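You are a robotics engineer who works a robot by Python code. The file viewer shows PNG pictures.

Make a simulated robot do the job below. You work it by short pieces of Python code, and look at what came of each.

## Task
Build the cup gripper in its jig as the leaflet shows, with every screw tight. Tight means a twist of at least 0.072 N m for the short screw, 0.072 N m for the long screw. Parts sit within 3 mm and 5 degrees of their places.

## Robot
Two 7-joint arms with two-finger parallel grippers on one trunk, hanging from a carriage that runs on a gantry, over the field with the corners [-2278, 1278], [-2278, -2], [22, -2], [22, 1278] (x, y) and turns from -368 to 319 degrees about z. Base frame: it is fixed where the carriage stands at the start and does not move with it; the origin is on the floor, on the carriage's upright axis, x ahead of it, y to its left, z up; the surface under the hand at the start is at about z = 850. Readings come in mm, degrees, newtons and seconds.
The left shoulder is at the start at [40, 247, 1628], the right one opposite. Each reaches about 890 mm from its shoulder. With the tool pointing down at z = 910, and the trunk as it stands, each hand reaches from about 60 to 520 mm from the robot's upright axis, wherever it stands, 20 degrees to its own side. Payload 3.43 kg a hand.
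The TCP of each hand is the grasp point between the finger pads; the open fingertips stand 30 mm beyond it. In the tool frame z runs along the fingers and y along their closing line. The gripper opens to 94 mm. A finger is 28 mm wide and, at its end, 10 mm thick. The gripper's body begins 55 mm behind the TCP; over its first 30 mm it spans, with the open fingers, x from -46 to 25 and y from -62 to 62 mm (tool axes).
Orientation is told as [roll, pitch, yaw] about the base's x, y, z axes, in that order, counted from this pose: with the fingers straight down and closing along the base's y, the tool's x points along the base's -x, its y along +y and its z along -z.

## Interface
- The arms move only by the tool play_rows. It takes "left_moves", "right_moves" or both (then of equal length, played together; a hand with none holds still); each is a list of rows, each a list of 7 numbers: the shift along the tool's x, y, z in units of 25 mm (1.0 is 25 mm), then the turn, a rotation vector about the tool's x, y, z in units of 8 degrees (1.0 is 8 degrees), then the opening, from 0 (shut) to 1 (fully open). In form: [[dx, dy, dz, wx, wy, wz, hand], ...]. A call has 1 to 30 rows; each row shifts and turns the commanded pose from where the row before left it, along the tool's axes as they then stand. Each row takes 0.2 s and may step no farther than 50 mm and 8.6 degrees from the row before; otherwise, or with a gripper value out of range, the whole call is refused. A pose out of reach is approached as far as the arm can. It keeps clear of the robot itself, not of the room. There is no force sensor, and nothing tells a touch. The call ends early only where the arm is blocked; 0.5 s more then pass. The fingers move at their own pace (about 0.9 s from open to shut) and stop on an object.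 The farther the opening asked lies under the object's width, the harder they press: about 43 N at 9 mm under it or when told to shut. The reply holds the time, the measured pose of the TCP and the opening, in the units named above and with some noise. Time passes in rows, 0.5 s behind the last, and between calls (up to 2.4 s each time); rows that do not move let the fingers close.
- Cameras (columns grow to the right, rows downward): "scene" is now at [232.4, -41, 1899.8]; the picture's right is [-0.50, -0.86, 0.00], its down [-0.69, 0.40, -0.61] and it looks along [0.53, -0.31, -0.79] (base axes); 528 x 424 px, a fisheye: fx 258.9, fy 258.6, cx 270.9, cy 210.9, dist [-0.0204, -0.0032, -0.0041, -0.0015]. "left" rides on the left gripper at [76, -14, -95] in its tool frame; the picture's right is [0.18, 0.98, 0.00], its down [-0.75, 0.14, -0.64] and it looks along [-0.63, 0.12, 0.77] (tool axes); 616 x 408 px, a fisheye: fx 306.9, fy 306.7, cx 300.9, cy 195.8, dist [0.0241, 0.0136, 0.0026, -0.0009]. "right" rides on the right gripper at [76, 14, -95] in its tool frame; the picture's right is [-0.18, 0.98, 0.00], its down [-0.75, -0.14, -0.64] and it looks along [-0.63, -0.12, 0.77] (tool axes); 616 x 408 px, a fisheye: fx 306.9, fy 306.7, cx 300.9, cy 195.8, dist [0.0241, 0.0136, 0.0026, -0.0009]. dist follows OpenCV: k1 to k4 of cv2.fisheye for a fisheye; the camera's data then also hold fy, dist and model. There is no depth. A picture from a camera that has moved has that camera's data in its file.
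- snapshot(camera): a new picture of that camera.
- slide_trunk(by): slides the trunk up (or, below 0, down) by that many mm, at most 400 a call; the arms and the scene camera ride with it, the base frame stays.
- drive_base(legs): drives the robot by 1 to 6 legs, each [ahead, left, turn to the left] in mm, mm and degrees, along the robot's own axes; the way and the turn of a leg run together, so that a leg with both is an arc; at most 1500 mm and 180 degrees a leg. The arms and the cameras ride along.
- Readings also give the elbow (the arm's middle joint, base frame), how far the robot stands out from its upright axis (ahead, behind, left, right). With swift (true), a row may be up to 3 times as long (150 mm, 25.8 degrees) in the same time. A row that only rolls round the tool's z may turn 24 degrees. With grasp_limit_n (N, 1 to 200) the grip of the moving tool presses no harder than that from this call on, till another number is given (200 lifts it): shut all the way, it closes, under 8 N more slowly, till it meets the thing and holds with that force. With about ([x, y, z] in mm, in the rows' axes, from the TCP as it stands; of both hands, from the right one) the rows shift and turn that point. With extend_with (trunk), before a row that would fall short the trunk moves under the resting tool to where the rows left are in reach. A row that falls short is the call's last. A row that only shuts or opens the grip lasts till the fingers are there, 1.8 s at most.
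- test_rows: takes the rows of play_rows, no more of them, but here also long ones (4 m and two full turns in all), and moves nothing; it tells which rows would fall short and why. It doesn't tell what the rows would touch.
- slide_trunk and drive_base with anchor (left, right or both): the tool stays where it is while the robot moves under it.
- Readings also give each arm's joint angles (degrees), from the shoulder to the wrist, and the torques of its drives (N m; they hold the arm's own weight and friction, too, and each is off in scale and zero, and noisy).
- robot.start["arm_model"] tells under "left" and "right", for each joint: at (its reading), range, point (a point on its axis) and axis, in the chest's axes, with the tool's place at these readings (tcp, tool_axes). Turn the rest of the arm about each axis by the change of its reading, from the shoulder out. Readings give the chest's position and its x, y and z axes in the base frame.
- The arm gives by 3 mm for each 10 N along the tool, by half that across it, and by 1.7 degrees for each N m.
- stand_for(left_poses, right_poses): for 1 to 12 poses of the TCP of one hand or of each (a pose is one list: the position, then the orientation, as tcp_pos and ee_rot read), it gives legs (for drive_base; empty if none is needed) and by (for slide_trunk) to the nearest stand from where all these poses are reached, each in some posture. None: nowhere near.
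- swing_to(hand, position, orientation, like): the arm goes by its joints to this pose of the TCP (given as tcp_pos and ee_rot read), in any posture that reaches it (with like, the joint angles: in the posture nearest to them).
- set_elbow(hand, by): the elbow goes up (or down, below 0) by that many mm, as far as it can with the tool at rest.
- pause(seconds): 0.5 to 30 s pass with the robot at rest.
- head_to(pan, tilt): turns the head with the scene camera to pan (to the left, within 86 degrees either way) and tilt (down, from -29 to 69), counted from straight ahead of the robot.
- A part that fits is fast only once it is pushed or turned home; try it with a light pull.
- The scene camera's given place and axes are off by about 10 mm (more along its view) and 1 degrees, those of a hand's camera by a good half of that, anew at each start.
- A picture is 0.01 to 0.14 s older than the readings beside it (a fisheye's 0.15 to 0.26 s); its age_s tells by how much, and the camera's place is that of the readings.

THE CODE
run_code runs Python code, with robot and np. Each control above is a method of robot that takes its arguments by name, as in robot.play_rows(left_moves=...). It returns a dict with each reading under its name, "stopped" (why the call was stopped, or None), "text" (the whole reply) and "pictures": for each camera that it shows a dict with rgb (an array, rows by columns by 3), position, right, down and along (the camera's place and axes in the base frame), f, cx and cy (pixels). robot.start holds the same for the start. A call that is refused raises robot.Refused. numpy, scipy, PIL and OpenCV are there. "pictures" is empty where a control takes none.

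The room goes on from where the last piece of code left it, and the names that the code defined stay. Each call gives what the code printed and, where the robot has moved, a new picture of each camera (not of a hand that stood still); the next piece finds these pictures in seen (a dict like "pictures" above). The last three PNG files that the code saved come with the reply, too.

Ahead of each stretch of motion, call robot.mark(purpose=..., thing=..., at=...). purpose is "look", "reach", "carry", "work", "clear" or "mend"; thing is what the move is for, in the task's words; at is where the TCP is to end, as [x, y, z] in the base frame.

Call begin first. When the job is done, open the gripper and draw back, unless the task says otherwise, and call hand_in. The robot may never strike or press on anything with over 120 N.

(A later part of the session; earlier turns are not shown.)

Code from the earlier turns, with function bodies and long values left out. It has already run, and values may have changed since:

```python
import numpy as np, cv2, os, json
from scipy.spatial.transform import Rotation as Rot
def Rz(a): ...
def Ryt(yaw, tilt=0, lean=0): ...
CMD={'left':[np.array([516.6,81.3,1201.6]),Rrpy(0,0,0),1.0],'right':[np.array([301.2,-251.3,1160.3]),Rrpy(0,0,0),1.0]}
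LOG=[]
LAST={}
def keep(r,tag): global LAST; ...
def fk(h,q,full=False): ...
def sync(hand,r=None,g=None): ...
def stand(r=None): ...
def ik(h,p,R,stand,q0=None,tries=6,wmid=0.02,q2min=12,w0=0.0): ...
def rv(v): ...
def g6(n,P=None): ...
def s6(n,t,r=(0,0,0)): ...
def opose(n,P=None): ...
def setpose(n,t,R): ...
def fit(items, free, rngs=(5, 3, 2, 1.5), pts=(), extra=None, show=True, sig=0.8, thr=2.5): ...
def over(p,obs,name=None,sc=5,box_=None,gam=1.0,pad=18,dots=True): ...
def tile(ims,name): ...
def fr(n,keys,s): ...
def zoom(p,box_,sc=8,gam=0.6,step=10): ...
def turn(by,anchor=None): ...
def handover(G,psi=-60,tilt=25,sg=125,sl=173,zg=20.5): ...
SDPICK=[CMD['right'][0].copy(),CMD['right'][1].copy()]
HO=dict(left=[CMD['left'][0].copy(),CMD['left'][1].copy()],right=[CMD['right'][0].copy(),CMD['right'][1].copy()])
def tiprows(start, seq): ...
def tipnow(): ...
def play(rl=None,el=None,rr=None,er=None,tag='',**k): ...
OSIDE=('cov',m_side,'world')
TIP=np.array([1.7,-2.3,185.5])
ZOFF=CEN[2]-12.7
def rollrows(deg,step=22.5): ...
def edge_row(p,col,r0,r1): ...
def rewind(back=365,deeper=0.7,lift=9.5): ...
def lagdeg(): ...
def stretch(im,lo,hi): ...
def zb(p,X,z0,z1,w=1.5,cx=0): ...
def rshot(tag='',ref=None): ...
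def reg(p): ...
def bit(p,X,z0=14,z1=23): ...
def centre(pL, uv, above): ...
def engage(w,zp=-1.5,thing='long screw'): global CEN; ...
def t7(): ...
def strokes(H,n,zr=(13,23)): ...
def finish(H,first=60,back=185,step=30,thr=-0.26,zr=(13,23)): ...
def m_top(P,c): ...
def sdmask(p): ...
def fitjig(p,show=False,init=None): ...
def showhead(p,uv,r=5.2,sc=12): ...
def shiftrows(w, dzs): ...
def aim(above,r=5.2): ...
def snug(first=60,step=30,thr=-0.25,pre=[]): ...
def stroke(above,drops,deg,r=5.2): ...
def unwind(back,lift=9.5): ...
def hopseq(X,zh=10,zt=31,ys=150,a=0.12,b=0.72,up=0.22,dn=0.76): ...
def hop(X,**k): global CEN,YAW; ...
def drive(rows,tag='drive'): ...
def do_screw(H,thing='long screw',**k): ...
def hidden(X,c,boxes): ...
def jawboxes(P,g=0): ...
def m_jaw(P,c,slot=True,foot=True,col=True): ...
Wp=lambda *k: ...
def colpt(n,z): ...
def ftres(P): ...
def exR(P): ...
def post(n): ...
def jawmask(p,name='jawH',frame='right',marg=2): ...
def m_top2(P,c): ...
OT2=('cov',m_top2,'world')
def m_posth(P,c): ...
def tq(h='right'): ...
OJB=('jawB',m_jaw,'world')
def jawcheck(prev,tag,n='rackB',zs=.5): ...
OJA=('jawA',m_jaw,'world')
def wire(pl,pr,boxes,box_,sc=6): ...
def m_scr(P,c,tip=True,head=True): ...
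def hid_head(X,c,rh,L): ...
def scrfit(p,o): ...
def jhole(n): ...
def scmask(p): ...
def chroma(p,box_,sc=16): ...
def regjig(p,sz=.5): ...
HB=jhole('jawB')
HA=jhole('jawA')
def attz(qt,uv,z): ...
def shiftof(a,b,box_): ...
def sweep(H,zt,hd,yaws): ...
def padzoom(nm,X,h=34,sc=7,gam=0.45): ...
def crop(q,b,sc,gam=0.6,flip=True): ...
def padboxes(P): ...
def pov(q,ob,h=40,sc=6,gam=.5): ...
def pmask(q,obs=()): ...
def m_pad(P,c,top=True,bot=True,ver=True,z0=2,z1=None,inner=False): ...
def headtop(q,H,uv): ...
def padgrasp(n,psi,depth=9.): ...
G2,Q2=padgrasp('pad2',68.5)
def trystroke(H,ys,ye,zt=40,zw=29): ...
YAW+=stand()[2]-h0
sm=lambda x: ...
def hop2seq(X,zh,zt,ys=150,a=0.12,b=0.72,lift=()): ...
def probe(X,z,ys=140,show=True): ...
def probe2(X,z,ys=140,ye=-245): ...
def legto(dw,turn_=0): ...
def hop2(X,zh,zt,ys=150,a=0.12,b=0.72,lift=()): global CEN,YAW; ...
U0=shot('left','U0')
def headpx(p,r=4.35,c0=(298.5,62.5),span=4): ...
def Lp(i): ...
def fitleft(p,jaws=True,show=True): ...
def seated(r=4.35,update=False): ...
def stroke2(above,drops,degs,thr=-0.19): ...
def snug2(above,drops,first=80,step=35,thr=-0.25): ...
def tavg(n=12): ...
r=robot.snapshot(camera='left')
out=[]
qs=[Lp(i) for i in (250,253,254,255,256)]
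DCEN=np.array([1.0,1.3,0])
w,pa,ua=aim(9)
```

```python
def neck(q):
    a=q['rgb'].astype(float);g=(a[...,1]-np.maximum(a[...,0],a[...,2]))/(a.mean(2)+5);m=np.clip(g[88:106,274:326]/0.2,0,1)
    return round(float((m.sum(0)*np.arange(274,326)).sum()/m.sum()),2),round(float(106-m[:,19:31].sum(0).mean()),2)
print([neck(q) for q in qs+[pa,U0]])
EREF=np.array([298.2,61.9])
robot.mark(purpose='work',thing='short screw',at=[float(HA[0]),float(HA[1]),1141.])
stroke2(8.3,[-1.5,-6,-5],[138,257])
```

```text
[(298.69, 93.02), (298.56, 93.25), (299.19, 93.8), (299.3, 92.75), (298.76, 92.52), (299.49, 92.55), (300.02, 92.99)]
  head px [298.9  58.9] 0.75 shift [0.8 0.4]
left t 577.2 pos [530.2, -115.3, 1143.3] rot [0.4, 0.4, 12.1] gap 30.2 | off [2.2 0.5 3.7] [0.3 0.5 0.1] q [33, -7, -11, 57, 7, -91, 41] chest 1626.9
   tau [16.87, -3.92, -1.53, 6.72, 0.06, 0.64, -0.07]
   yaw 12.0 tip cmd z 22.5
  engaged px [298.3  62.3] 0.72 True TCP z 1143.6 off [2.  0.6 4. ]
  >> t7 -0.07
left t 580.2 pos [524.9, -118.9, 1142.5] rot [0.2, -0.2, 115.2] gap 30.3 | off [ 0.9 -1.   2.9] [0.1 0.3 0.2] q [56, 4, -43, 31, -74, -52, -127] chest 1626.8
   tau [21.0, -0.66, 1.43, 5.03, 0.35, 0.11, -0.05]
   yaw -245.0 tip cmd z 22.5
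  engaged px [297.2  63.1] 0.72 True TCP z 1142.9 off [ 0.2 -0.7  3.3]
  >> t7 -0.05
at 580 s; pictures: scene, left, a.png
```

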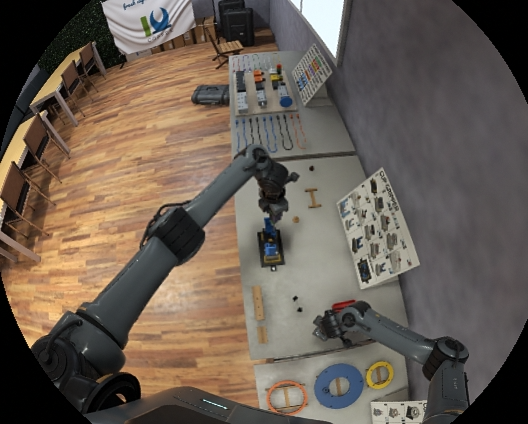

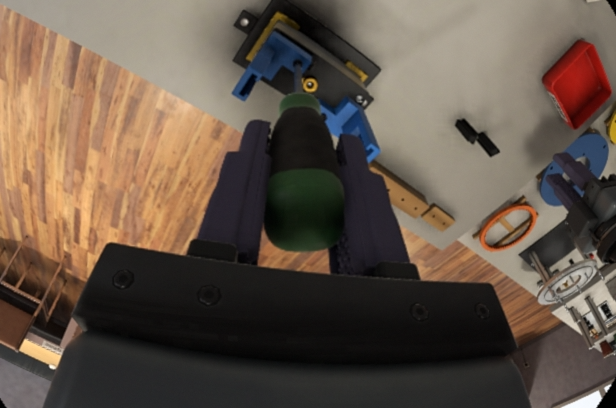

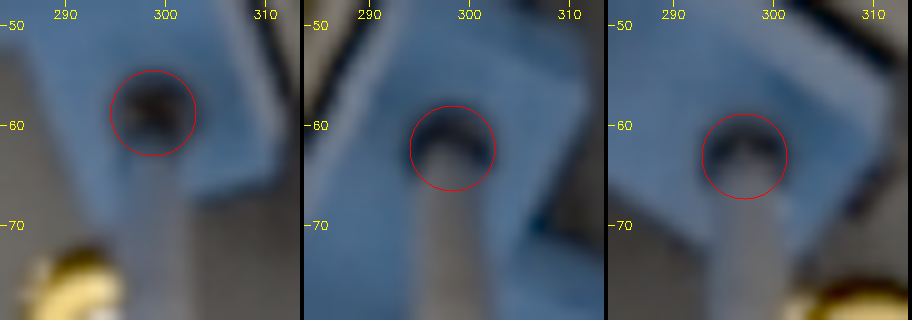

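```python
EREF=np.array([297.8,62.5]);ims=[]
for i in range(3):
    unwind(365)
    above=LAST['left_tcp_pos'][2]-(1142.9-0.76*i)
    w,pa,ua=aim(above)
    drive(shiftrows(w,[-1,-5.5,-3.7])+rollrows(365,23));ok,pb,ub=seated();print('  >> t7',t7())
    ims+=[showhead(pa,ua,4.35,8),showhead(pb,ub,4.35,8)]
    if not ok or t7()<-0.19: break
tile(ims,'a.png')
```

```text
left t 584.3 pos [523.9, -118.7, 1149.7] rot [-0.2, -0.1, 120.0] gap 30.3 | off [-0.1 -0.6  0.6] [ 0.2 -0.1 -0. ] q [37, -13, -13, 50, 52, -87, 109] chest 1626.4
   tau [21.2, -4.53, -1.89, 9.11, 0.09, -0.01, -0.08]
   yaw 120.0 tip cmd z 32.0
  head px [298.5  61.3] 0.71 shift [-0.6  0.7]
left t 588.5 pos [524.6, -119.3, 1142.8] rot [0.2, -0.1, 115.1] gap 30.3 | off [ 1.5 -1.6  3.9] [0.  0.2 0.1] q [57, 4, -48, 30, -74, -48, -125] chest 1626.6
   tau [21.13, -0.6, 1.28, 4.44, 0.52, 0.01, 0.05]
   yaw -245.0 tip cmd z 21.8
  engaged px [297.6  62.8] 0.7 True TCP z 1142.6 off [ 0.6 -1.9  3.8]
  >> t7 0.05
left t 592.6 pos [524.3, -116.8, 1149.2] rot [0.0, 0.1, 120.1] gap 30.3 | off [1.2 1.1 0.8] [-0.1 -0.1  0.1] q [35, -11, -14, 53, 43, -89, 118] chest 1626.9
   tau [20.81, -5.3, -1.82, 9.09, 0.17, 0.18, 0.0]
   yaw 120.0 tip cmd z 31.3
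  head px [298.2  61.1] 0.74 shift [-0.5  0.4]
left t 597.0 pos [523.3, -118.6, 1142.2] rot [0.1, 0.1, 115.0] gap 30.3 | off [ 0.8 -1.2  4. ] [-0.1  0.  -0. ] q [58, 5, -51, 32, -75, -45, -123] chest 1626.1
   tau [21.38, -1.28, 1.47, 4.23, 0.44, 0.06, -0.08]
   yaw -245.0 tip cmd z 21.1
  engaged px [298.   62.3] 0.7 True TCP z 1142.1 off [-0.3 -0.9  3.9]
  >> t7 -0.08
left t 601.1 pos [523.1, -116.6, 1147.4] rot [0.3, 0.1, 120.0] gap 30.3 | off [ 0.6  1.1 -0.3] [-0.2  0.2 -0. ] q [33, -10, -14, 56, 34, -91, 126] chest 1626.6
   tau [20.37, -5.33, -1.56, 9.52, 0.1, 0.02, -0.13]
   yaw 120.0 tip cmd z 30.6
  head px [298.2  60.9] 0.75 shift [-0.1  0.3]
left t 605.3 pos [523.8, -118.6, 1140.3] rot [0.1, -0.2, 115.3] gap 30.3 | off [ 1.6 -1.1  2.8] [0.1 0.2 0.3] q [59, 4, -55, 30, -74, -41, -121] chest 1626.5
   tau [20.67, -0.69, 1.46, 4.17, 0.31, 0.01, -0.13]
   yaw -245.0 tip cmd z 20.4
  engaged px [298.3  62.1] 0.7 True TCP z 1140.7 off [ 0.7 -1.   3.3]
  >> t7 -0.13
at 605 s; pictures: scene, a.png
```

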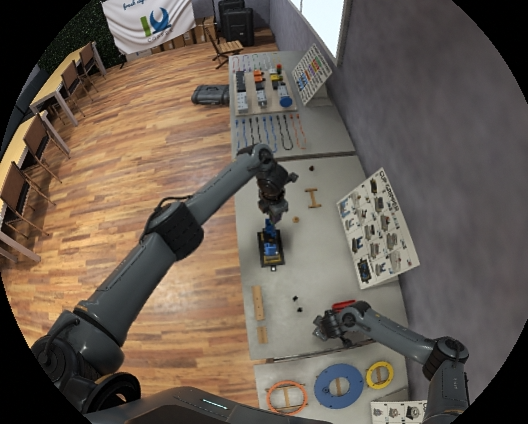

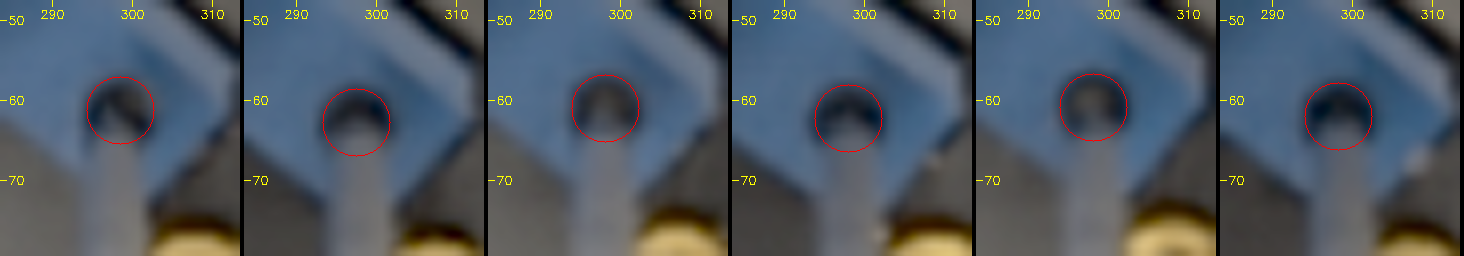

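```python
EREF=np.array([298.1,62.3])
unwind(335)
above=LAST['left_tcp_pos'][2]-1140.6
w,pa,ua=aim(above)
drive(shiftrows(w,[-1,-5.5,-3.7])+rollrows(66,22));print('  >> t7',t7());ok,pb,ub=seated();assert ok
n=0
while t7()>-0.27 and n<3:
    drive(rollrows(34,17));print('  >> t7',t7(),'lag',round(lagdeg(),2));n+=1
ok,pc,uc=seated();tile([showhead(q,u,4.35,10) for q,u in((pa,ua),(pb,ub),(pc,uc))],'a.png')
```

```text
left t 609.3 pos [523.5, -116.0, 1147.0] rot [0.2, 0.2, 90.0] gap 30.4 | off [0.8 0.4 0. ] [-0.2  0.2 -0. ] q [31, -8, -13, 59, 16, -92, 112] chest 1627.5
   tau [19.87, -3.67, -1.21, 9.29, 0.09, 0.05, -0.09]
   yaw 90.0 tip cmd z 29.9
  head px [298.   60.9] 0.77 shift [-0.4 -0.1]
left t 610.9 pos [527.9, -115.5, 1139.9] rot [0.1, 0.2, 24.2] gap 30.4 | off [ 2.2 -0.6  3.1] [0.  0.2 0.2] q [32, -6, -9, 58, -15, -90, 72] chest 1627.5
   tau [16.72, -3.4, -1.29, 6.33, 0.04, 0.27, -0.21]
   yaw 24.0 tip cmd z 19.7
  >> t7 -0.21
  engaged px [298.8  61.6] 0.73 True TCP z 1139.9 off [ 1.7 -0.3  3.1]
left t 611.7 pos [528.4, -116.4, 1140.7] rot [-0.3, 0.2, -9.6] gap 30.4 | off [ 1.2 -0.7  3.9] [-0.3  0.2  0.4] q [36, -4, -7, 53, -35, -89, 56] chest 1627.0
   tau [16.38, -2.45, -1.48, 6.06, -0.01, 0.21, -0.14]
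   yaw -10.0 tip cmd z 19.7
  >> t7 -0.14 lag 0.4
left t 612.6 pos [529.2, -117.7, 1140.4] rot [-0.3, -0.1, -43.7] gap 30.4 | off [ 1.3 -0.5  3.6] [-0.3  0.1  0.3] q [40, -2, -10, 46, -52, -84, 40] chest 1626.7
   tau [18.03, -0.89, -0.62, 6.22, 0.05, 0.23, -0.16]
   yaw -44.0 tip cmd z 19.7
  >> t7 -0.16 lag 0.3
left t 613.6 pos [528.1, -120.0, 1140.4] rot [-0.2, 0.1, -77.4] gap 30.4 | off [ 0.4 -1.1  3.6] [0.1 0.2 0.6] q [46, 0, -17, 39, -62, -76, 18] chest 1626.7
   tau [18.62, -1.11, 0.21, 6.14, 0.25, 0.0, -0.21]
   yaw -78.0 tip cmd z 19.7
  >> t7 -0.21 lag 0.6
  engaged px [298.4  61.1] 0.69 True TCP z 1140.8 off [ 0.3 -1.9  4. ]
at 614 s; pictures: scene, left, a.png
```

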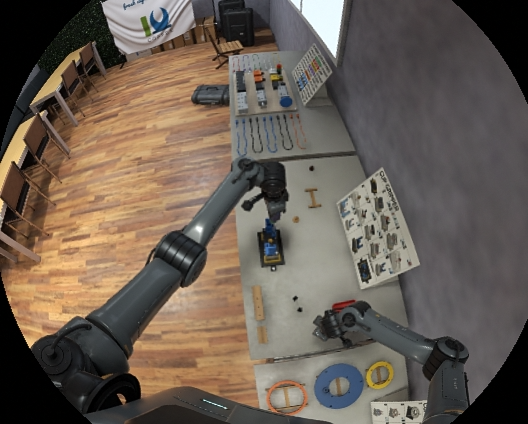

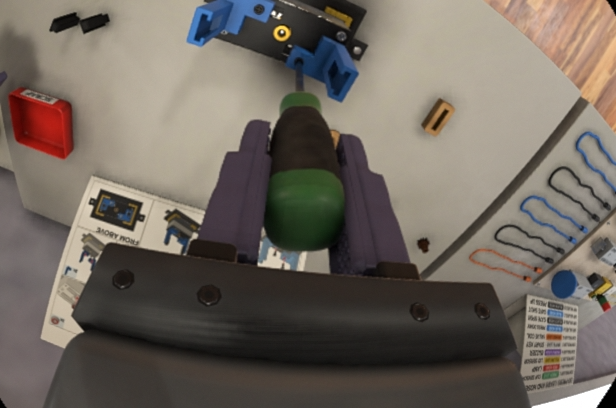

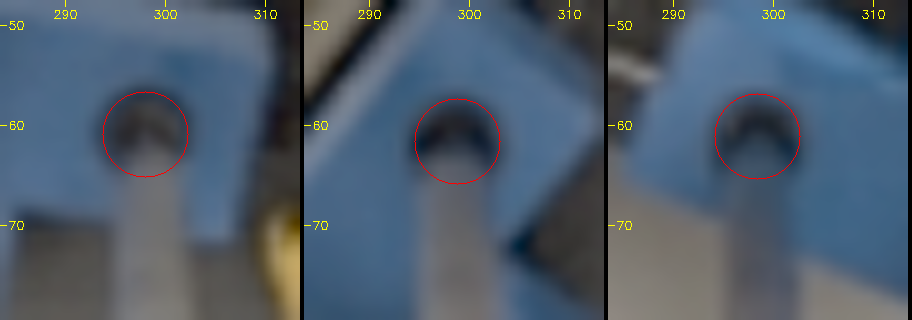

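```python
def axial(rr):
    q=np.array(rr['left_joint angles'],float);J=np.zeros((3,7))
    p0=fk('left',q)[0]
    for k in range(7):
        d=q.copy();d[k]+=0.01;J[:,k]=(fk('left',d)[0]-p0)/np.radians(0.01)/1000
    return J[2]
for i in (159,160,162,164,177,179,180,192,194,195,197,253,254,255,256)+tuple(range(len(LOG)-12,len(LOG))):
    e=LOG[i];rr=[x for x in e if isinstance(x,dict) and 'left_joint torques' in x]
    if rr and e[1]=='left':
        rr=rr[0];print(i,rr['left_tcp_pos'],rr['left_ee_rot'][2],np.round(rr['left_joint angles']).astype(int).tolist(),rr['left_joint torques'],axial(rr)[[0,3,5]].round(2))
```

```text
159 [555.3, -82.3, 1125.0] -60.3 [16, -3, -12, 79, 7, -95, -29] [16.19, -2.72, -0.86, 9.1, 0.04, 0.0, -0.11] [ 0.48  0.36 -0.  ]
160 [554.4, -82.6, 1116.1] -60.3 [16, -3, -12, 77, 6, -94, -29] [14.8, -3.4, -1.45, 7.8, 0.11, 0.23, 0.0] [ 0.48  0.36 -0.  ]
162 [555.6, -84.5, 1116.2] -126.4 [18, -4, -5, 76, -26, -94, -69] [13.31, -3.42, -2.71, 8.12, -0.01, 0.14, -0.01] [ 0.48  0.35 -0.  ]
164 [549.9, -84.3, 1116.5] 143.8 [22, -3, -1, 70, -60, -93, -129] [15.82, -2.39, -1.34, 6.89, -0.22, -0.11, -0.35] [0.47 0.32 0.  ]
177 [551.8, -119.9, 1117.4] 114.7 [32, 0, -12, 56, -74, -83, -136] [17.44, -1.47, 0.11, 7.75, 0.31, 0.01, -0.05] [ 0.49  0.3  -0.  ]
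179 [556.4, -122.0, 1124.6] -60.2 [20, -5, -16, 73, 11, -94, -29] [16.65, -3.99, -1.11, 9.13, 0.09, 0.04, -0.09] [0.5  0.36 0.  ]
180 [553.9, -123.5, 1116.6] -150.5 [23, -5, -8, 68, -34, -92, -82] [16.61, -2.31, -1.23, 7.71, 0.04, 0.0, -0.21] [ 0.49  0.35 -0.  ]
192 [445.9, -85.8, 1117.5] 114.6 [7, -11, 0, 87, -71, -102, -148] [11.59, -4.8, -1.93, 6.87, 0.1, 0.12, -0.08] [ 0.38  0.3  -0.  ]
194 [454.4, -87.5, 1125.1] -59.9 [4, 0, -24, 95, 13, -99, -24] [11.32, -4.06, -1.06, 8.76, 0.04, 0.02, -0.12] [ 0.39  0.36 -0.  ]
195 [447.3, -85.4, 1117.4] -164.9 [2, -4, -12, 94, -27, -98, -100] [9.05, -3.56, -2.51, 7.85, -0.08, -0.11, -0.03] [0.38 0.35 0.  ]
197 [447.4, -82.8, 1116.4] 105.3 [6, -10, 0, 88, -68, -101, -161] [11.21, -4.07, -2.89, 7.91, -0.12, -0.7, -0.36] [0.38 0.31 0.  ]
253 [474.2, -88.0, 1147.4] 120.3 [28, -6, -26, 64, 71, -97, 98] [19.14, -3.85, -0.99, 8.07, 0.24, 0.07, -0.06] [ 0.5   0.31 -0.  ]
254 [477.7, -84.7, 1139.7] 40.5 [22, -4, -20, 72, 33, -97, 50] [14.48, -4.48, -1.52, 7.58, -0.15, 0.94, -0.21] [ 0.5   0.35 -0.  ]
255 [479.1, -84.9, 1140.5] 5.6 [21, -4, -16, 75, 16, -96, 29] [14.6, -3.32, -1.71, 7.02, -0.17, 0.67, -0.25] [ 0.5   0.36 -0.  ]
256 [480.4, -86.0, 1140.2] -16.3 [21, -4, -14, 74, 6, -96, 15] [14.18, -3.64, -1.62, 7.08, -0.1, 0.7, -0.22] [ 0.5   0.36 -0.  ]
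258 [525.0, -119.6, 1151.6] 150.1 [43, -18, -3, 40, 67, -78, 121] [21.7, -5.28, -3.88, 8.76, 0.16, 0.04, -0.06] [0.56 0.3  0.  ]
259 [530.2, -115.3, 1143.3] 12.1 [33, -7, -11, 57, 7, -91, 41] [16.87, -3.92, -1.53, 6.72, 0.06, 0.64, -0.07] [ 0.56  0.36 -0.  ]
260 [524.9, -118.9, 1142.5] 115.2 [56, 4, -43, 31, -74, -52, -127] [21.0, -0.66, 1.43, 5.03, 0.35, 0.11, -0.05] [0.55 0.23 0.  ]
261 [523.9, -118.7, 1149.7] 120.0 [37, -13, -13, 50, 52, -87, 109] [21.2, -4.53, -1.89, 9.11, 0.09, -0.01, -0.08] [0.55 0.33 0.  ]
262 [524.6, -119.3, 1142.8] 115.1 [57, 4, -48, 30, -74, -48, -125] [21.13, -0.6, 1.28, 4.44, 0.52, 0.01, 0.05] [0.55 0.22 0.  ]
263 [524.3, -116.8, 1149.2] 120.1 [35, -11, -14, 53, 43, -89, 118] [20.81, -5.3, -1.82, 9.09, 0.17, 0.18, 0.0] [ 0.55  0.34 -0.  ]
264 [523.3, -118.6, 1142.2] 115.0 [58, 5, -51, 32, -75, -45, -123] [21.38, -1.28, 1.47, 4.23, 0.44, 0.06, -0.08] [0.55 0.21 0.  ]
265 [523.1, -116.6, 1147.4] 120.0 [33, -10, -14, 56, 34, -91, 126] [20.37, -5.33, -1.56, 9.52, 0.1, 0.02, -0.13] [ 0.55  0.35 -0.  ]
266 [523.8, -118.6, 1140.3] 115.3 [59, 4, -55, 30, -74, -41, -121] [20.67, -0.69, 1.46, 4.17, 0.31, 0.01, -0.13] [0.55 0.19 0.  ]
267 [523.5, -116.0, 1147.0] 90.0 [31, -8, -13, 59, 16, -92, 112] [19.87, -3.67, -1.21, 9.29, 0.09, 0.05, -0.09] [ 0.55  0.36 -0.  ]
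268 [527.9, -115.5, 1139.9] 24.2 [32, -6, -9, 58, -15, -90, 72] [16.72, -3.4, -1.29, 6.33, 0.04, 0.27, -0.21] [0.56 0.36 0.  ]
269 [528.1, -120.0, 1140.4] -77.4 [46, 0, -17, 39, -62, -76, 18] [18.62, -1.11, 0.21, 6.14, 0.25, 0.0, -0.21] [ 0.56  0.31 -0.  ]
at 614 s; pictures: none, as the robot has not moved
```

```python
print([ (i,neck(Lp(i))) for i in (160,164,180,195,197)],[neck(q) for q in (pa,pb,pc)])
J_old={n:g6(n) for n in('jawA','jawB')};print(J_old)
def tiltof(n): t,R=opose(n);return t.round(2),np.degrees(R[:2,2]).round(2),round(float(np.degrees(np.arctan2(R[1,0],R[0,0]))),2)
def fitjaws(ps,show=True):
    items=[];free={}
    for p in ps:
        p=dict(p);p.pop('mask',None);sdmask(p);q=dict(p);jawmask(q,'jawA','world',2);jawmask(q,'jawB','world',2)
        items+=[(q,[OT2,OSIDE]),(p,[OJA,OJB])]
        free.update({**fr(p['id'],'xy',2.5),p['id']+'.z':1.5,**fr(p['id'],'ab',.1),p['id']+'.c':3.})
    for n in('jawA','jawB'): free.update({**fr(n,'xyz',2),**fr(n,'abc',3)})
    fit(items,free,rngs=(4,3,2,1.5),show=show)
    for n in('jawA','jawB'): print(n,tiltof(n))
for n in('jawA','jawB'): print('before',n,tiltof(n))
for q in (pc,pb,pa): fitleft(q,True,False)
fitjaws([pc,pb,pa,Lp(266)])
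tile([over(pc,[OT2,OSIDE,OJA,OJB],sc=5,box_=(175,0,375,115),gam=.6)],'a.png')
tile([over(Lp(266),[OT2,OSIDE,OJA,OJB],sc=4,box_=(220,0,400,170),gam=.6),over(pa,[OT2,OSIDE,OJA,OJB],sc=4,box_=(220,0,420,170),gam=.6)],'b.png')
```

```text
[(160, (298.83, 94.34)), (164, (300.23, 93.87)), (180, (299.7, 93.93)), (195, (300.2, 93.81)), (197, (299.39, 93.48))] [(299.93, 93.83), (300.82, 93.08), (299.56, 92.98)]
{'jawA': (array([ 524.45356144, -119.27795027,  940.88217565]), array([-1.04059392,  2.91700305,  0.46926338])), 'jawB': (array([476.54793755, -88.18704938, 940.36049195]), array([  -1.51219908,    2.55409355, -179.52776712]))}
before jawA (array([ 524.45, -119.28,  940.88]), array([2.91, 1.06]), 0.44)
before jawB (array([476.55, -88.19, 940.36]), array([-2.54, -1.53]), -179.56)
p269:cov n66 0.30; p269:cov n26 0.31; p269:jawA n119 0.53; p269:jawB n130 0.27; p268:cov n54 0.19; p268:cov n47 0.26; p268:jawA n81 0.18; p268:jawB n133 0.19; p267:cov n66 0.21; p267:cov n62 0.27; p267:jawA n128 0.36; p267:jawB n160 0.29; p266:cov n53 0.74; p266:cov n50 0.80; p266:jawA n95 0.55; p266:jawB n61 0.32;
  p269 0.06 -1.20 -3.67 0.05 -0.01 0.12
  p268 -1.11 -0.76 -1.35 0.02 -0.05 2.24
  p267 -0.77 -0.78 -1.34 -0.05 0.05 0.28
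  p266 -1.51 0.47 -1.73 -0.02 0.02 -0.43
  jawA x=524.11(0.18) y=-119.28(0.15) z=939.25(0.55) a=-1.77(0.20) b=2.86(0.20) c=-1.03(0.34)
  jawB x=475.23(0.19) y=-87.89(0.18) z=939.11(0.47) a=-0.23(0.15) b=0.10(0.13) c=-181.67(0.33)
jawA (array([ 524.11, -119.28,  939.25]), array([2.89, 1.72]), -1.07)
jawB (array([475.23, -87.89, 939.11]), array([-0.11, -0.23]), 178.33)
at 614 s; pictures: a.png, b.png
```

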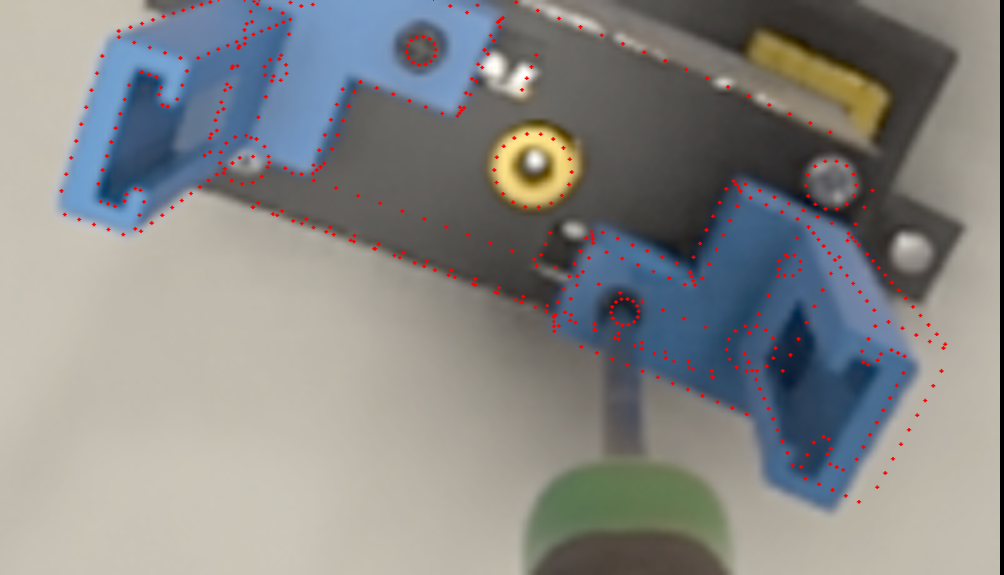

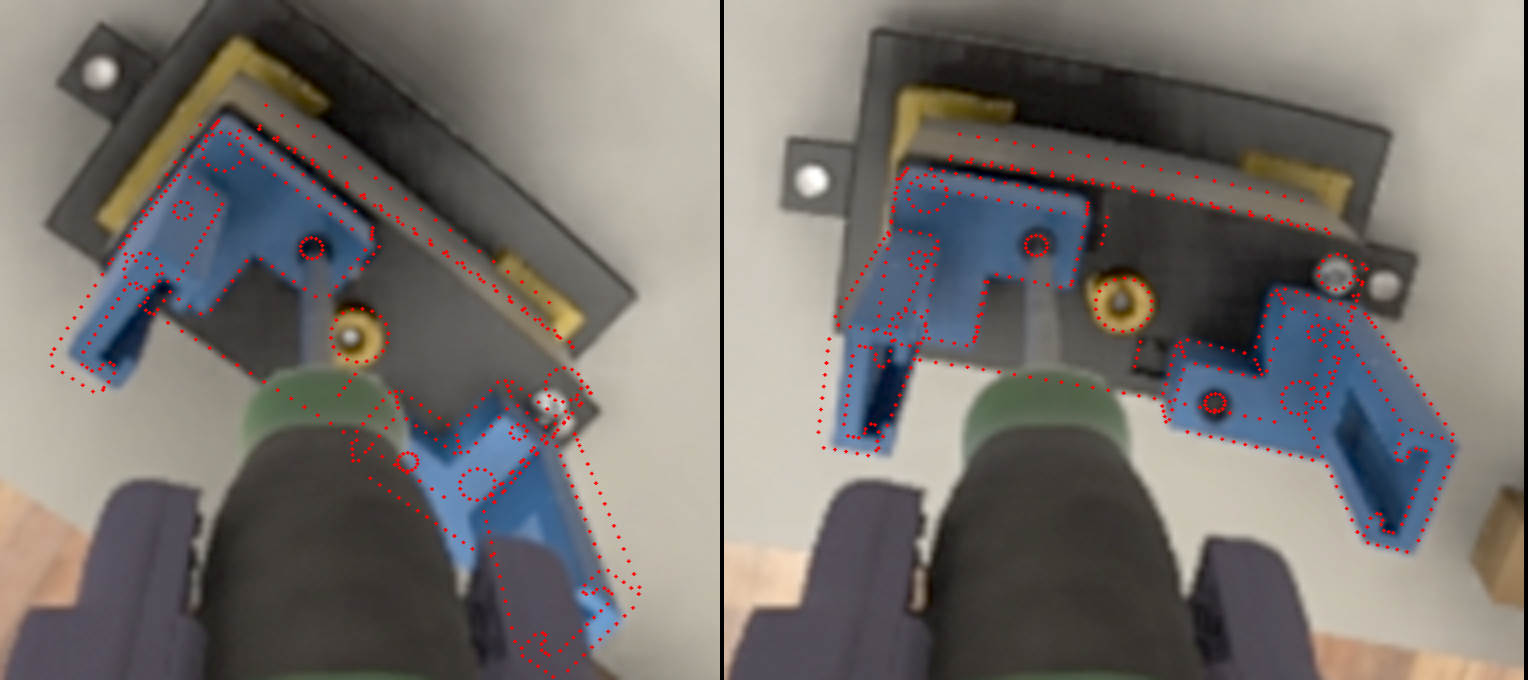

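```python
setpose('jawA',[524.8,-119.2,939.3],Rz(-1.5))
for q in (pc,pb,pa): s6(q['id'],[-0.8,-0.8,-0.8],[0,0,g6(q['id'])[1][2]])
fitjaws([pc,pb,pa])
tile([over(pc,[OT2,OSIDE,OJA,OJB],sc=5,box_=(175,0,375,115),gam=.6)],'a.png')
tile([over(pb,[OT2,OSIDE,OJA,OJB],sc=4,box_=(180,0,360,170),gam=.6),over(pa,[OT2,OSIDE,OJA,OJB],sc=4,box_=(220,0,420,170),gam=.6)],'b.png')
```

```text
p269:cov n68 0.33; p269:cov n26 0.79; p269:jawA n165 0.29; p269:jawB n130 0.32; p268:cov n47 0.17; p268:cov n43 0.36; p268:jawA n85 0.25; p268:jawB n135 0.20; p267:cov n69 0.20; p267:cov n63 0.32; p267:jawA n152 0.20; p267:jawB n159 0.28;
  p269 0.19 -0.80 -3.21 -0.03 0.02 0.12
  p268 -1.09 -0.86 -0.42 0.03 -0.05 2.52
  p267 -1.42 -0.71 -2.81 0.02 0.01 0.17
  jawA x=524.24(0.19) y=-118.68(0.16) z=939.62(0.54) a=0.16(0.16) b=-0.04(0.15) c=-1.46(0.33)
  jawB x=475.15(0.20) y=-87.97(0.19) z=938.79(0.51) a=-0.04(0.16) b=0.12(0.14) c=-181.63(0.35)
jawA (array([ 524.24, -118.68,  939.62]), array([-0.04, -0.15]), -1.46)
jawB (array([475.15, -87.97, 938.79]), array([-0.12, -0.04]), 178.37)
at 614 s; pictures: a.png, b.png
```

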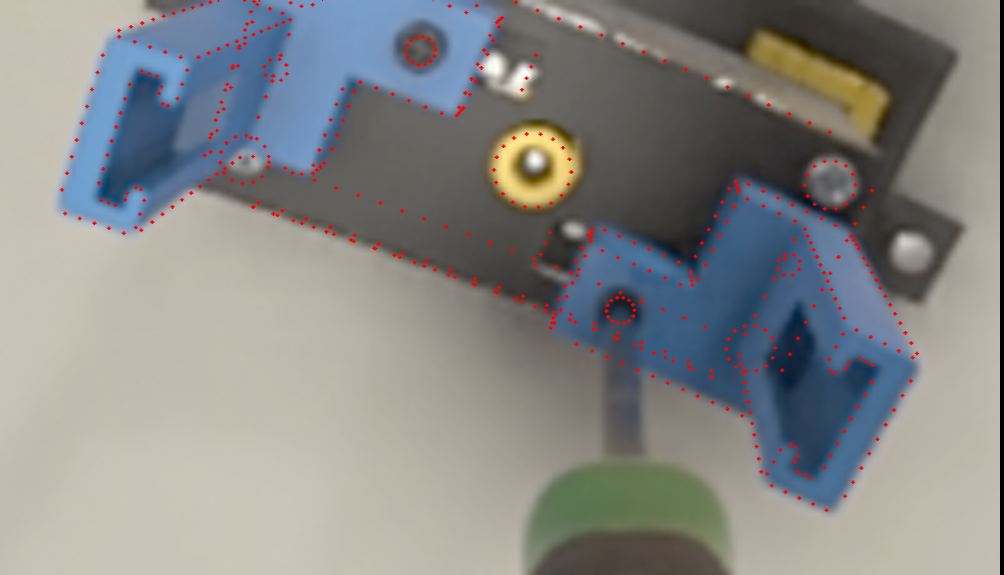

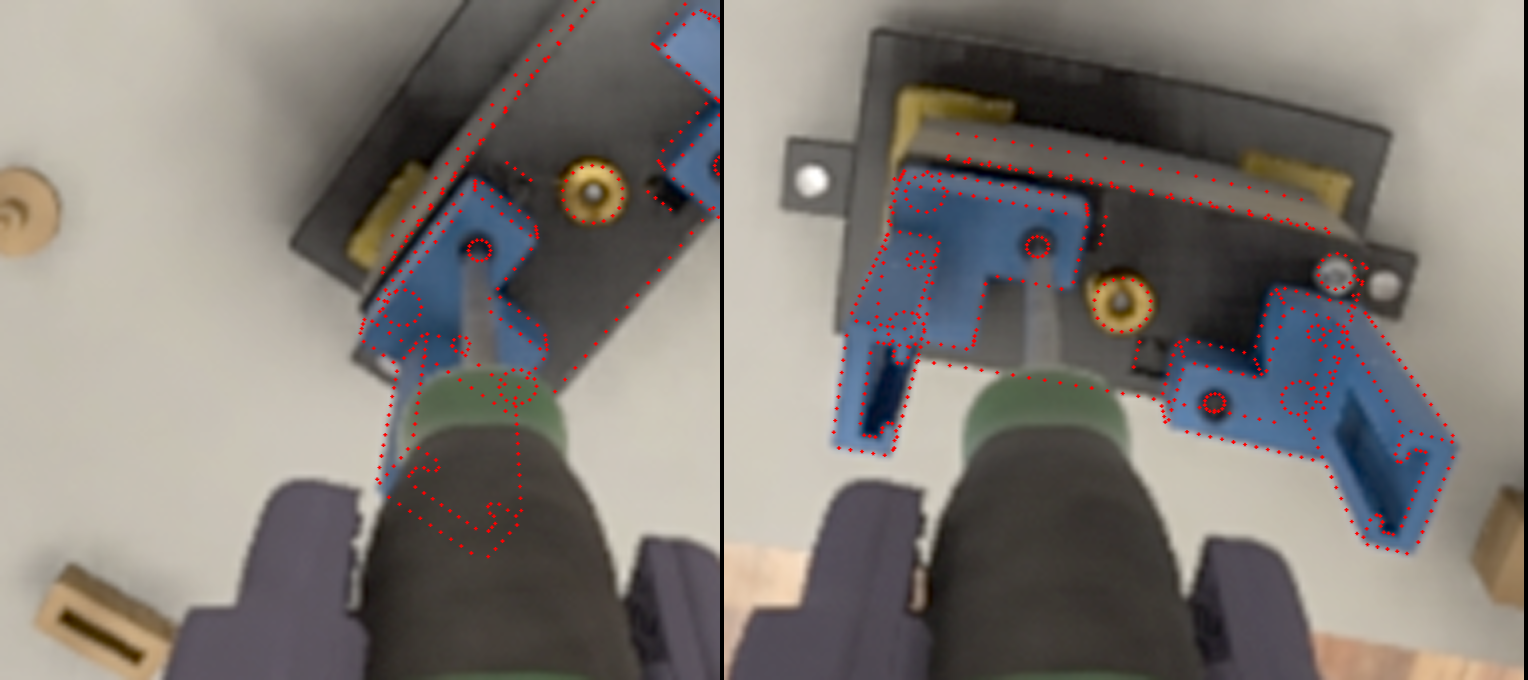

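```python
JN={n:g6(n) for n in('jawA','jawB')}
def tilt_in(i,n):
    q=Lp(i);res=[]
    for init in (J_old[n],JN[n]):
        s6(n,*init);s6(q['id'],[-0.8,-0.8,-0.8],[0,0,0])
        p=dict(q);p.pop('mask',None);sdmask(p);qq=dict(p);jawmask(qq,'jawA','world',2);jawmask(qq,'jawB','world',2)
        fit([(qq,[OT2,OSIDE])],{**fr(p['id'],'xy',2.5),p['id']+'.z':1.,p['id']+'.c':3.},rngs=(4,3,2,1.5),show=False)
        ob=(n,m_jaw,'world')
        fit([(p,[ob])],{**fr(n,'xy',2),n+'.z':.5,**fr(n,'ab',3),n+'.c':1.5},rngs=(3,2,1.5),show=False)
        res.append(tiltof(n)[1].tolist())
    s6(n,*JN[n]);return res
for i in (258,260,261,262,263,264,265,266,267): print('A',i,tilt_in(i,'jawA'))
for i in (236,238,239,241,243,245,247,249,251,252,253,254,256): print('B',i,tilt_in(i,'jawB'))
```

```text
A 258 [[2.55, 0.71], [-1.18, -0.26]]
A 260 [[2.33, 2.61], [-1.9, 0.87]]
A 261 [[2.52, 2.78], [-1.77, -0.35]]
A 262 [[2.77, 2.16], [-1.17, 1.51]]
A 263 [[2.24, 2.99], [0.23, 0.19]]
A 264 [[1.75, 1.2], [-0.46, 1.33]]
A 265 [[2.25, 0.42], [0.19, 0.71]]
A 266 [[2.53, 2.55], [-0.2, -0.02]]
A 267 [[3.87, 0.87], [0.21, 0.72]]
B 236 [[-3.11, -2.61], [-3.19, -0.38]]
B 238 [[-2.45, -2.43], [-2.36, -0.16]]
B 239 [[-2.88, -3.13], [-1.13, -0.72]]
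B 241 [[-2.82, -2.45], [-2.76, 0.28]]
B 243 [[-2.74, -3.22], [-0.76, -0.99]]
B 245 [[-2.91, -2.5], [-2.94, 0.65]]
B 247 [[-2.94, -3.55], [-1.07, -1.19]]
B 249 [[-2.6, -0.46], [-2.56, 1.78]]
B 251 [[-0.37, -1.36], [-0.5, -1.11]]
B 252 [[-0.58, 0.07], [-0.7, 0.11]]
B 253 [[-0.4, -0.0], [-0.49, 0.06]]
B 254 [[-1.79, -1.88], [0.7, 0.2]]
B 256 [[0.06, -2.45], [0.49, 0.05]]
at 614 s; pictures: none, as the robot has not moved
```

```python
tile([zoom(Lp(i),(228,15,325,105),3.8,0.6,20) for i in (260,262,264,266)],'a.png')
tile([zoom(Lp(i),(285,35,370,120),3.5,0.6,20) for i in (240,244,248,252,253)],'b.png')
tile([zoom(Lp(i),(228,15,325,105),3.8,0.6,20) for i in (261,263,265)],'c.png')
```

```text
at 614 s; pictures: a.png, b.png, c.png
```

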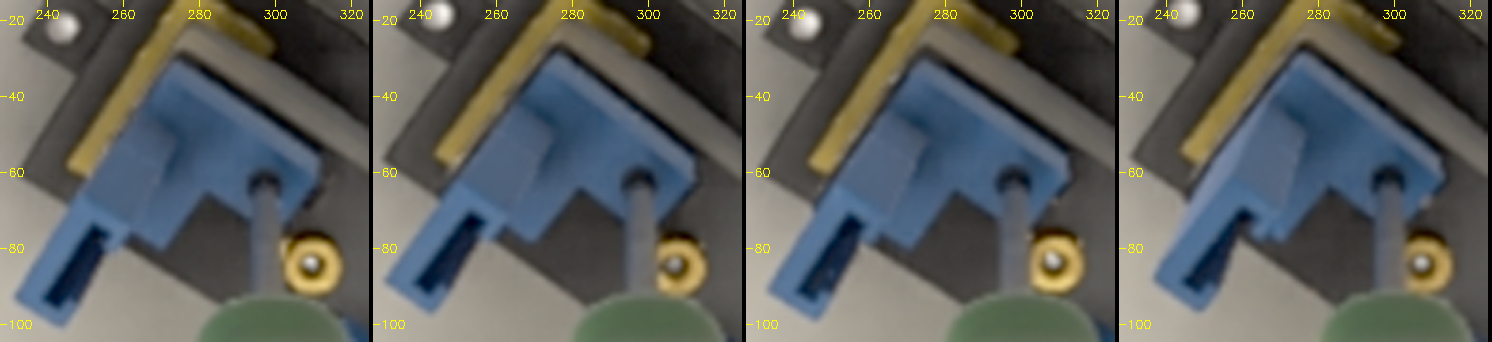

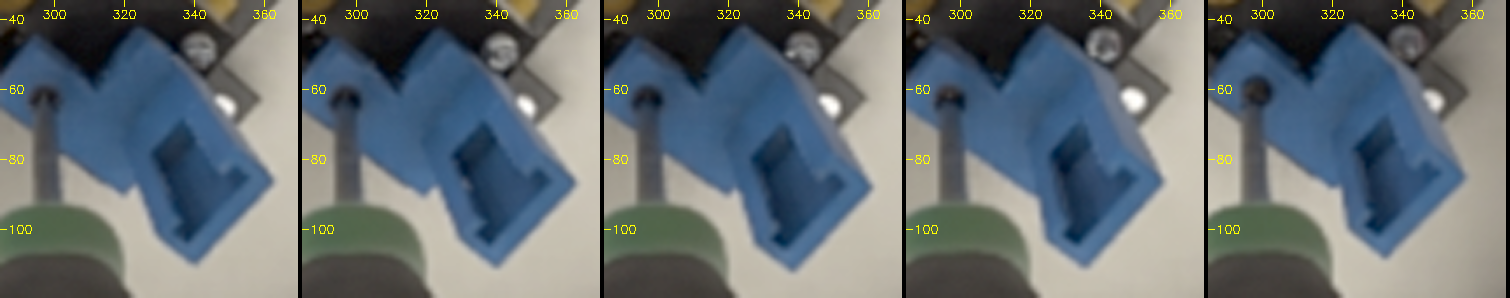

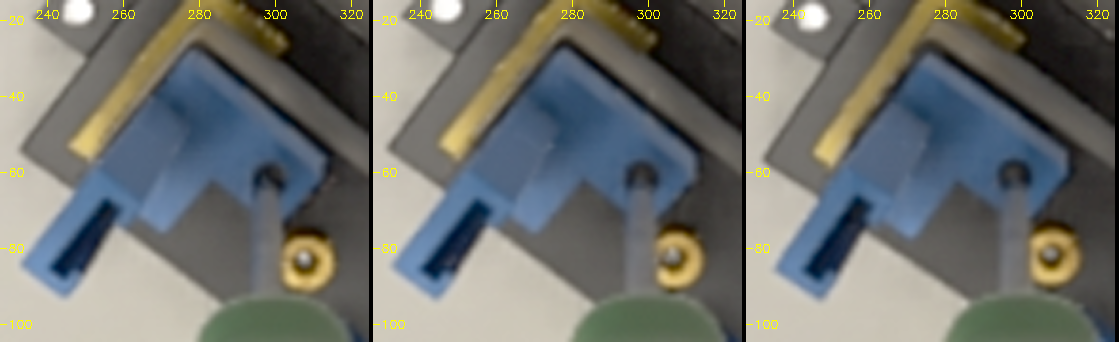

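```python
for n in JN: s6(n,*JN[n])
for h in HO:
    v=HO[h];print(h,v)
print(SDPICK)
print(Ryt(0,25))
for i,e in enumerate(LOG):
    if 114<=i<=140:
        rr=[x for x in e if isinstance(x,dict) and 'left_joint torques' in x]
        if rr:
            rr=rr[0];print(i,e[0],e[1],'L',np.round(rr['left_tcp_pos']),np.round(rr['left_ee_rot']),rr['left_finger_gap'],'R',np.round(rr['right_tcp_pos']),np.round(rr['right_ee_rot']),rr['right_finger_gap'],np.round(rr['right_joint angles']).astype(int).tolist())
```

```text
left [array([ 399.79417408, -139.12299097, 1142.08216212]), array([[-0.45315389,  0.8660254 ,  0.21130913],
       [ 0.78488557,  0.5       , -0.36599815],
       [-0.42261826,  0.        , -0.90630779]])]
right [array([ 391.38045382, -170.75      , 1090.        ]), array([[ 0.21130913, -0.45315389,  0.8660254 ],
       [-0.36599815,  0.78488557,  0.5       ],
       [-0.90630779, -0.42261826,  0.        ]])]
[array([ 371.3047887 , -358.64185088,  884.74884907]), array([[-0.9909706 , -0.11146893,  0.07451145],
       [-0.11115516,  0.99376792,  0.0083578 ],
       [-0.07497873,  0.        , -0.99718513]])]
[[-0.90630779  0.          0.42261826]
 [ 0.          1.          0.        ]
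 [-0.42261826  0.         -0.90630779]]
114 WL left L [ 456.   67. 1085.] [   0.    0. -160.] 20.8 R [ 291. -367. 1290.] [  0. -33. -36.] 94.0 [2, 38, -36, 140, 31, -98, 27]
115 W2 right L [ 455.   67. 1085.] [   0.    0. -160.] 20.8 R [ 367. -356.  950.] [ 0. -4.  6.] 58.0 [8, -7, -3, 67, 13, -70, -40]
116 WL2 left L [ 455.   67. 1085.] [   0.    0. -160.] 20.8 R [ 367. -356.  950.] [ 0. -4.  6.] 58.0 [8, -7, -3, 67, 13, -70, -40]
117 W3 right L [ 456.   67. 1085.] [   0.    0. -160.] 20.8 R [ 370. -357.  884.] [ 0. -4.  7.] 27.9 [15, -7, 0, 46, 8, -57, -38]
118 WL3 left L [ 456.   67. 1085.] [   0.    0. -160.] 20.8 R [ 370. -357.  884.] [ 0. -4.  7.] 27.9 [15, -7, 0, 46, 8, -57, -38]
119 W4 right L [ 455.   67. 1085.] [   0.    0. -160.] 20.8 R [ 375. -335.  969.] [ 0. -4.  7.] 27.9 [6, -8, -7, 71, 17, -74, -40]
120 WL4 left L [ 455.   67. 1085.] [   0.    0. -160.] 20.8 R [ 375. -335.  969.] [ 0. -4.  7.] 27.9 [6, -8, -7, 71, 17, -74, -40]
121 W5 right L [ 376. -106. 1220.] [  0. -25. -60.] 56.8 R [ 391. -170. 1090.] [-90. -65. 120.] 27.5 [-9, 3, -9, 75, -48, 17, -42]
122 WL5 left L [ 376. -106. 1220.] [  0. -25. -60.] 56.8 R [ 391. -170. 1090.] [-90. -65. 120.] 27.5 [-9, 3, -9, 75, -48, 17, -42]
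123 W6 right L [ 398. -140. 1142.] [ -0. -25. -60.] 45.6 R [ 391. -170. 1090.] [-90. -65. 120.] 27.5 [-9, 3, -9, 75, -48, 17, -42]
124 WL6 left L [ 398. -140. 1142.] [ -0. -25. -60.] 45.6 R [ 391. -170. 1090.] [-90. -65. 120.] 27.5 [-9, 3, -9, 75, -48, 17, -42]
125 WL7 left L [ 398. -139. 1142.] [ -0. -25. -59.] 30.1 R [ 391. -170. 1090.] [-90. -65. 120.] 27.5 [-9, 3, -9, 75, -48, 18, -42]
126 W8 right L [ 398. -139. 1142.] [ -0. -25. -60.] 29.9 R [ 311. -253. 1022.] [-91. -65. 121.] 51.4 [-6, 14, -10, 58, -56, 35, -48]
127 WL8 left L [ 398. -139. 1142.] [ -0. -25. -60.] 29.9 R [ 311. -253. 1022.] [-91. -65. 121.] 51.4 [-6, 14, -10, 58, -56, 35, -48]
128 X1L left L [ 446. -123. 1130.] [ -0.   0. 128.] 29.9 R [ 428. -191.  999.] [  0. -63.  50.] 51.4 [21, 4, -21, 33, -55, 4, -26]
129 X1R right L [ 446. -123. 1130.] [ -0.   0. 128.] 29.9 R [ 428. -191.  999.] [  0. -63.  50.] 51.4 [21, 4, -21, 33, -55, 4, -26]
130  right L [ 448. -120. 1120.] [ -0.   0. 128.] 29.9 R [ 428. -192.  999.] [  0. -63.  50.] 51.4 [21, 4, -21, 33, -55, 4, -26]
131  left L [ 448. -120. 1120.] [ -0.   0. 128.] 29.9 R [ 428. -192.  999.] [  0. -63.  50.] 51.4 [21, 4, -21, 33, -55, 4, -26]
132  right L [ 453. -117. 1118.] [-0.  0. -7.] 29.9 R [ 428. -192.  999.] [  0. -63.  50.] 51.4 [21, 4, -21, 33, -55, 4, -26]
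133  left L [ 453. -117. 1118.] [-0.  0. -7.] 29.9 R [ 428. -192.  999.] [  0. -63.  50.] 51.4 [21, 4, -21, 33, -55, 4, -26]
134  right L [ 448. -122. 1118.] [  0.   0. 180.] 29.9 R [ 428. -192.  999.] [  0. -63.  50.] 51.4 [21, 4, -21, 32, -55, 4, -26]
135  left L [ 448. -122. 1118.] [  0.   0. 180.] 29.9 R [ 428. -192.  999.] [  0. -63.  50.] 51.4 [21, 4, -21, 32, -55, 4, -26]
136  right L [ 448. -121. 1118.] [  0.  -0. 135.] 29.9 R [ 428. -192.  999.] [  0. -63.  50.] 51.4 [21, 4, -21, 32, -55, 4, -26]
137  left L [ 448. -121. 1118.] [  0.  -0. 135.] 29.9 R [ 428. -192.  999.] [  0. -63.  50.] 51.4 [21, 4, -21, 32, -55, 4, -26]
138  right L [ 447. -120. 1119.] [  0.   0. 130.] 29.9 R [ 428. -191.  999.] [  0. -63.  50.] 51.4 [21, 4, -21, 33, -55, 4, -26]
139  left L [ 447. -120. 1119.] [  0.   0. 130.] 29.9 R [ 428. -191.  999.] [  0. -63.  50.] 51.4 [21, 4, -21, 33, -55, 4, -26]
140  right L [ 448. -120. 1117.] [  0.  -0. 130.] 29.9 R [ 428. -192.  998.] [  0. -63.  50.] 51.4 [21, 4, -21, 33, -55, 4, -26]
at 614 s; pictures: none, as the robot has not moved
```

```python
stN=(21,1,0,1627.)
for G in ([350,10,1123],[370,10,1123],[370,0,1140],[350,0,1100]):
    (pl,RL),(pr,RG)=handover(G,-35,sl=180,zg=21.5)
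    ql,el_,_,e1=ik('left',pl,RL,stN,q0=[10,0,0,90,0,-80,0],tries=1,q2min=0,wmid=.01,w0=.002)
    qr,er_,_,e2=ik('right',pr,RG,stN,q0=[-9,3,-9,75,-48,17,-42],tries=1,q2min=3,wmid=.01,w0=.002)
    print(G,ql.round(),round(el_,1),qr.round(),round(er_,1),(pr+RG@[76,14,-95]).round(),e2.round())
RP=Ryt(-58,25);TP=np.array([284,-7,1175.])+RP@TIP
P0=tipnow();R0_=Ryt(YAW+2)
def tipseq(wps,v=38,w=7.5):
    # wps: (tip, R[, v]); rows at even pace
    P,R=tipnow(),CMD['left'][1];seq=[]
    for wp in wps:
        X,Q=np.array(wp[0],float),wp[1];r_=Rot.from_matrix(R.T@Q).as_rotvec(degrees=True);vv=wp[2] if len(wp)>2 else v
        n=int(np.ceil(max(np.linalg.norm(X-P)/vv,np.linalg.norm(r_)/w,1e-6)))
        seq+=[(P+(X-P)*(i+1)/n,R@rv(r_*(i+1)/n)) for i in range(n)];P,R=X,Q
    return seq
wps=[(P0+[0,0,3],R0_),(P0+[0,0,15],R0_,6),(P0+[-2,22,24],Ryt(YAW+2,2),14),((505,-42,992),Ryt(-72,9),30),((440,-38,1003),Ryt(-66,16)),(TP+[12,3,0],Ryt(-59,24.5)),(TP,RP,8),(TP,RP)]
seq=tipseq(wps);rl,el=tiprows(CMD['left'],seq)
print(len(rl),robot.test_rows(left_moves=rl)['text'],TP)
```

```text
[350, 10, 1123] [-11.  18. -44. 123.   2. -78.  11.] 0.0 [-20.  16. -25.  89. -29.  26. -33.] 0.0 [ 299.  -97. 1048.] [ -26. -327. 1308.]
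[370, 10, 1123] [-11.  14. -39. 121.  -4. -78.  10.] 0.0 [-17.  16. -25.  87. -29.  25. -31.] 0.0 [ 319.  -97. 1048.] [ -10. -324. 1304.]
[370, 0, 1140] [ -9.  14. -42. 122.  -1. -81.  10.] 0.0 [-19.  16. -22.  92. -31.  23. -30.] 0.0 [ 319. -107. 1065.] [ -21. -330. 1308.]
[350, 0, 1100] [ -9.  18. -47. 118.   6. -74.  10.] 0.0 [-18.  16. -24.  83. -31.  29. -34.] 0.0 [ 299. -107. 1025.] [ -16. -325. 1305.]
15 every row is in reach [ 322.77641552  -73.39552048 1006.16145446]
at 614 s; pictures: scene
```

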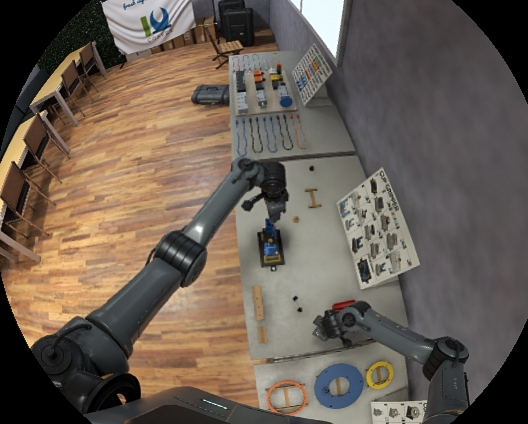

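```python
robot.mark(purpose='clear',thing='short screw',at=[float(x) for x in el[0]])
play(rl,el,tag='park')
robot.mark(purpose='reach',thing='pad',at=[float(x) for x in G2])
r=turn(-stand()[2]);print(CMD['left'][0],CMD['right'][0])
st=stand();r=robot.drive_base(legs=[legto((20.5-st[0],1.5-st[1]))],anchor='right');keep(r,'drive');print(r['text']);sync('left')
```

```text
left t 618.7 pos [283.8, -7.3, 1175.6] rot [-0.1, -24.7, -58.2] gap 30.3 | off [-0.2 -0.3  0.6] [ 0.2  0.2 -0.2] q [39, 52, -80, 126, -47, -52, 97] chest 1626.7
   tau [11.78, 4.15, 5.21, 6.12, 0.97, 0.15, -0.04]
stand [ -68.6    4.     0.  1626.7] None None
[ 260.8  131.7 1174.4] [ 215.3 -141.6  959.4]
time_s: 622.4
left_tcp_pos: [351.4, 130.5, 1175.6]
left_ee_rot: [0.0, -24.7, -35.2]
left_finger_gap: 30.3
left_joint angles: [39.0, 51.7, -80.0, 126.1, -46.8, -51.5, 97.2]
left_joint torques: [11.22, 3.4, 4.88, 6.56, 0.91, 0.08, 0.01]
left_elbow: [209.8, 495.9, 1447.5]
right_tcp_pos: [216.9, -141.9, 959.9]
right_ee_rot: [0.0, -0.4, 68.4]
right_finger_gap: 28.5
right_joint angles: [27.3, 35.5, -94.9, 94.3, -39.2, -49.5, 58.0]
right_joint torques: [8.32, 3.24, 4.31, 5.76, -0.04, -0.07, 0.05]
right_elbow: [194.8, -416.7, 1365.0]
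trunk travel left (down, up): [-780.0, 1.0]
robot x, y, heading: [19.8, 1.6, 0.2]
stands out: [365.0, 94.0, 564.0, 490.0]
chest position: [19.4, 0.6, 1627.3]
chest axes: [[1.0, 0.0013, 0.0003], [-0.0013, 1.0, 0.0], [-0.0003, 0.0, 1.0]]
head pan, tilt: [15.0, 61.9]
at 622 s; pictures: scene, right, left
```

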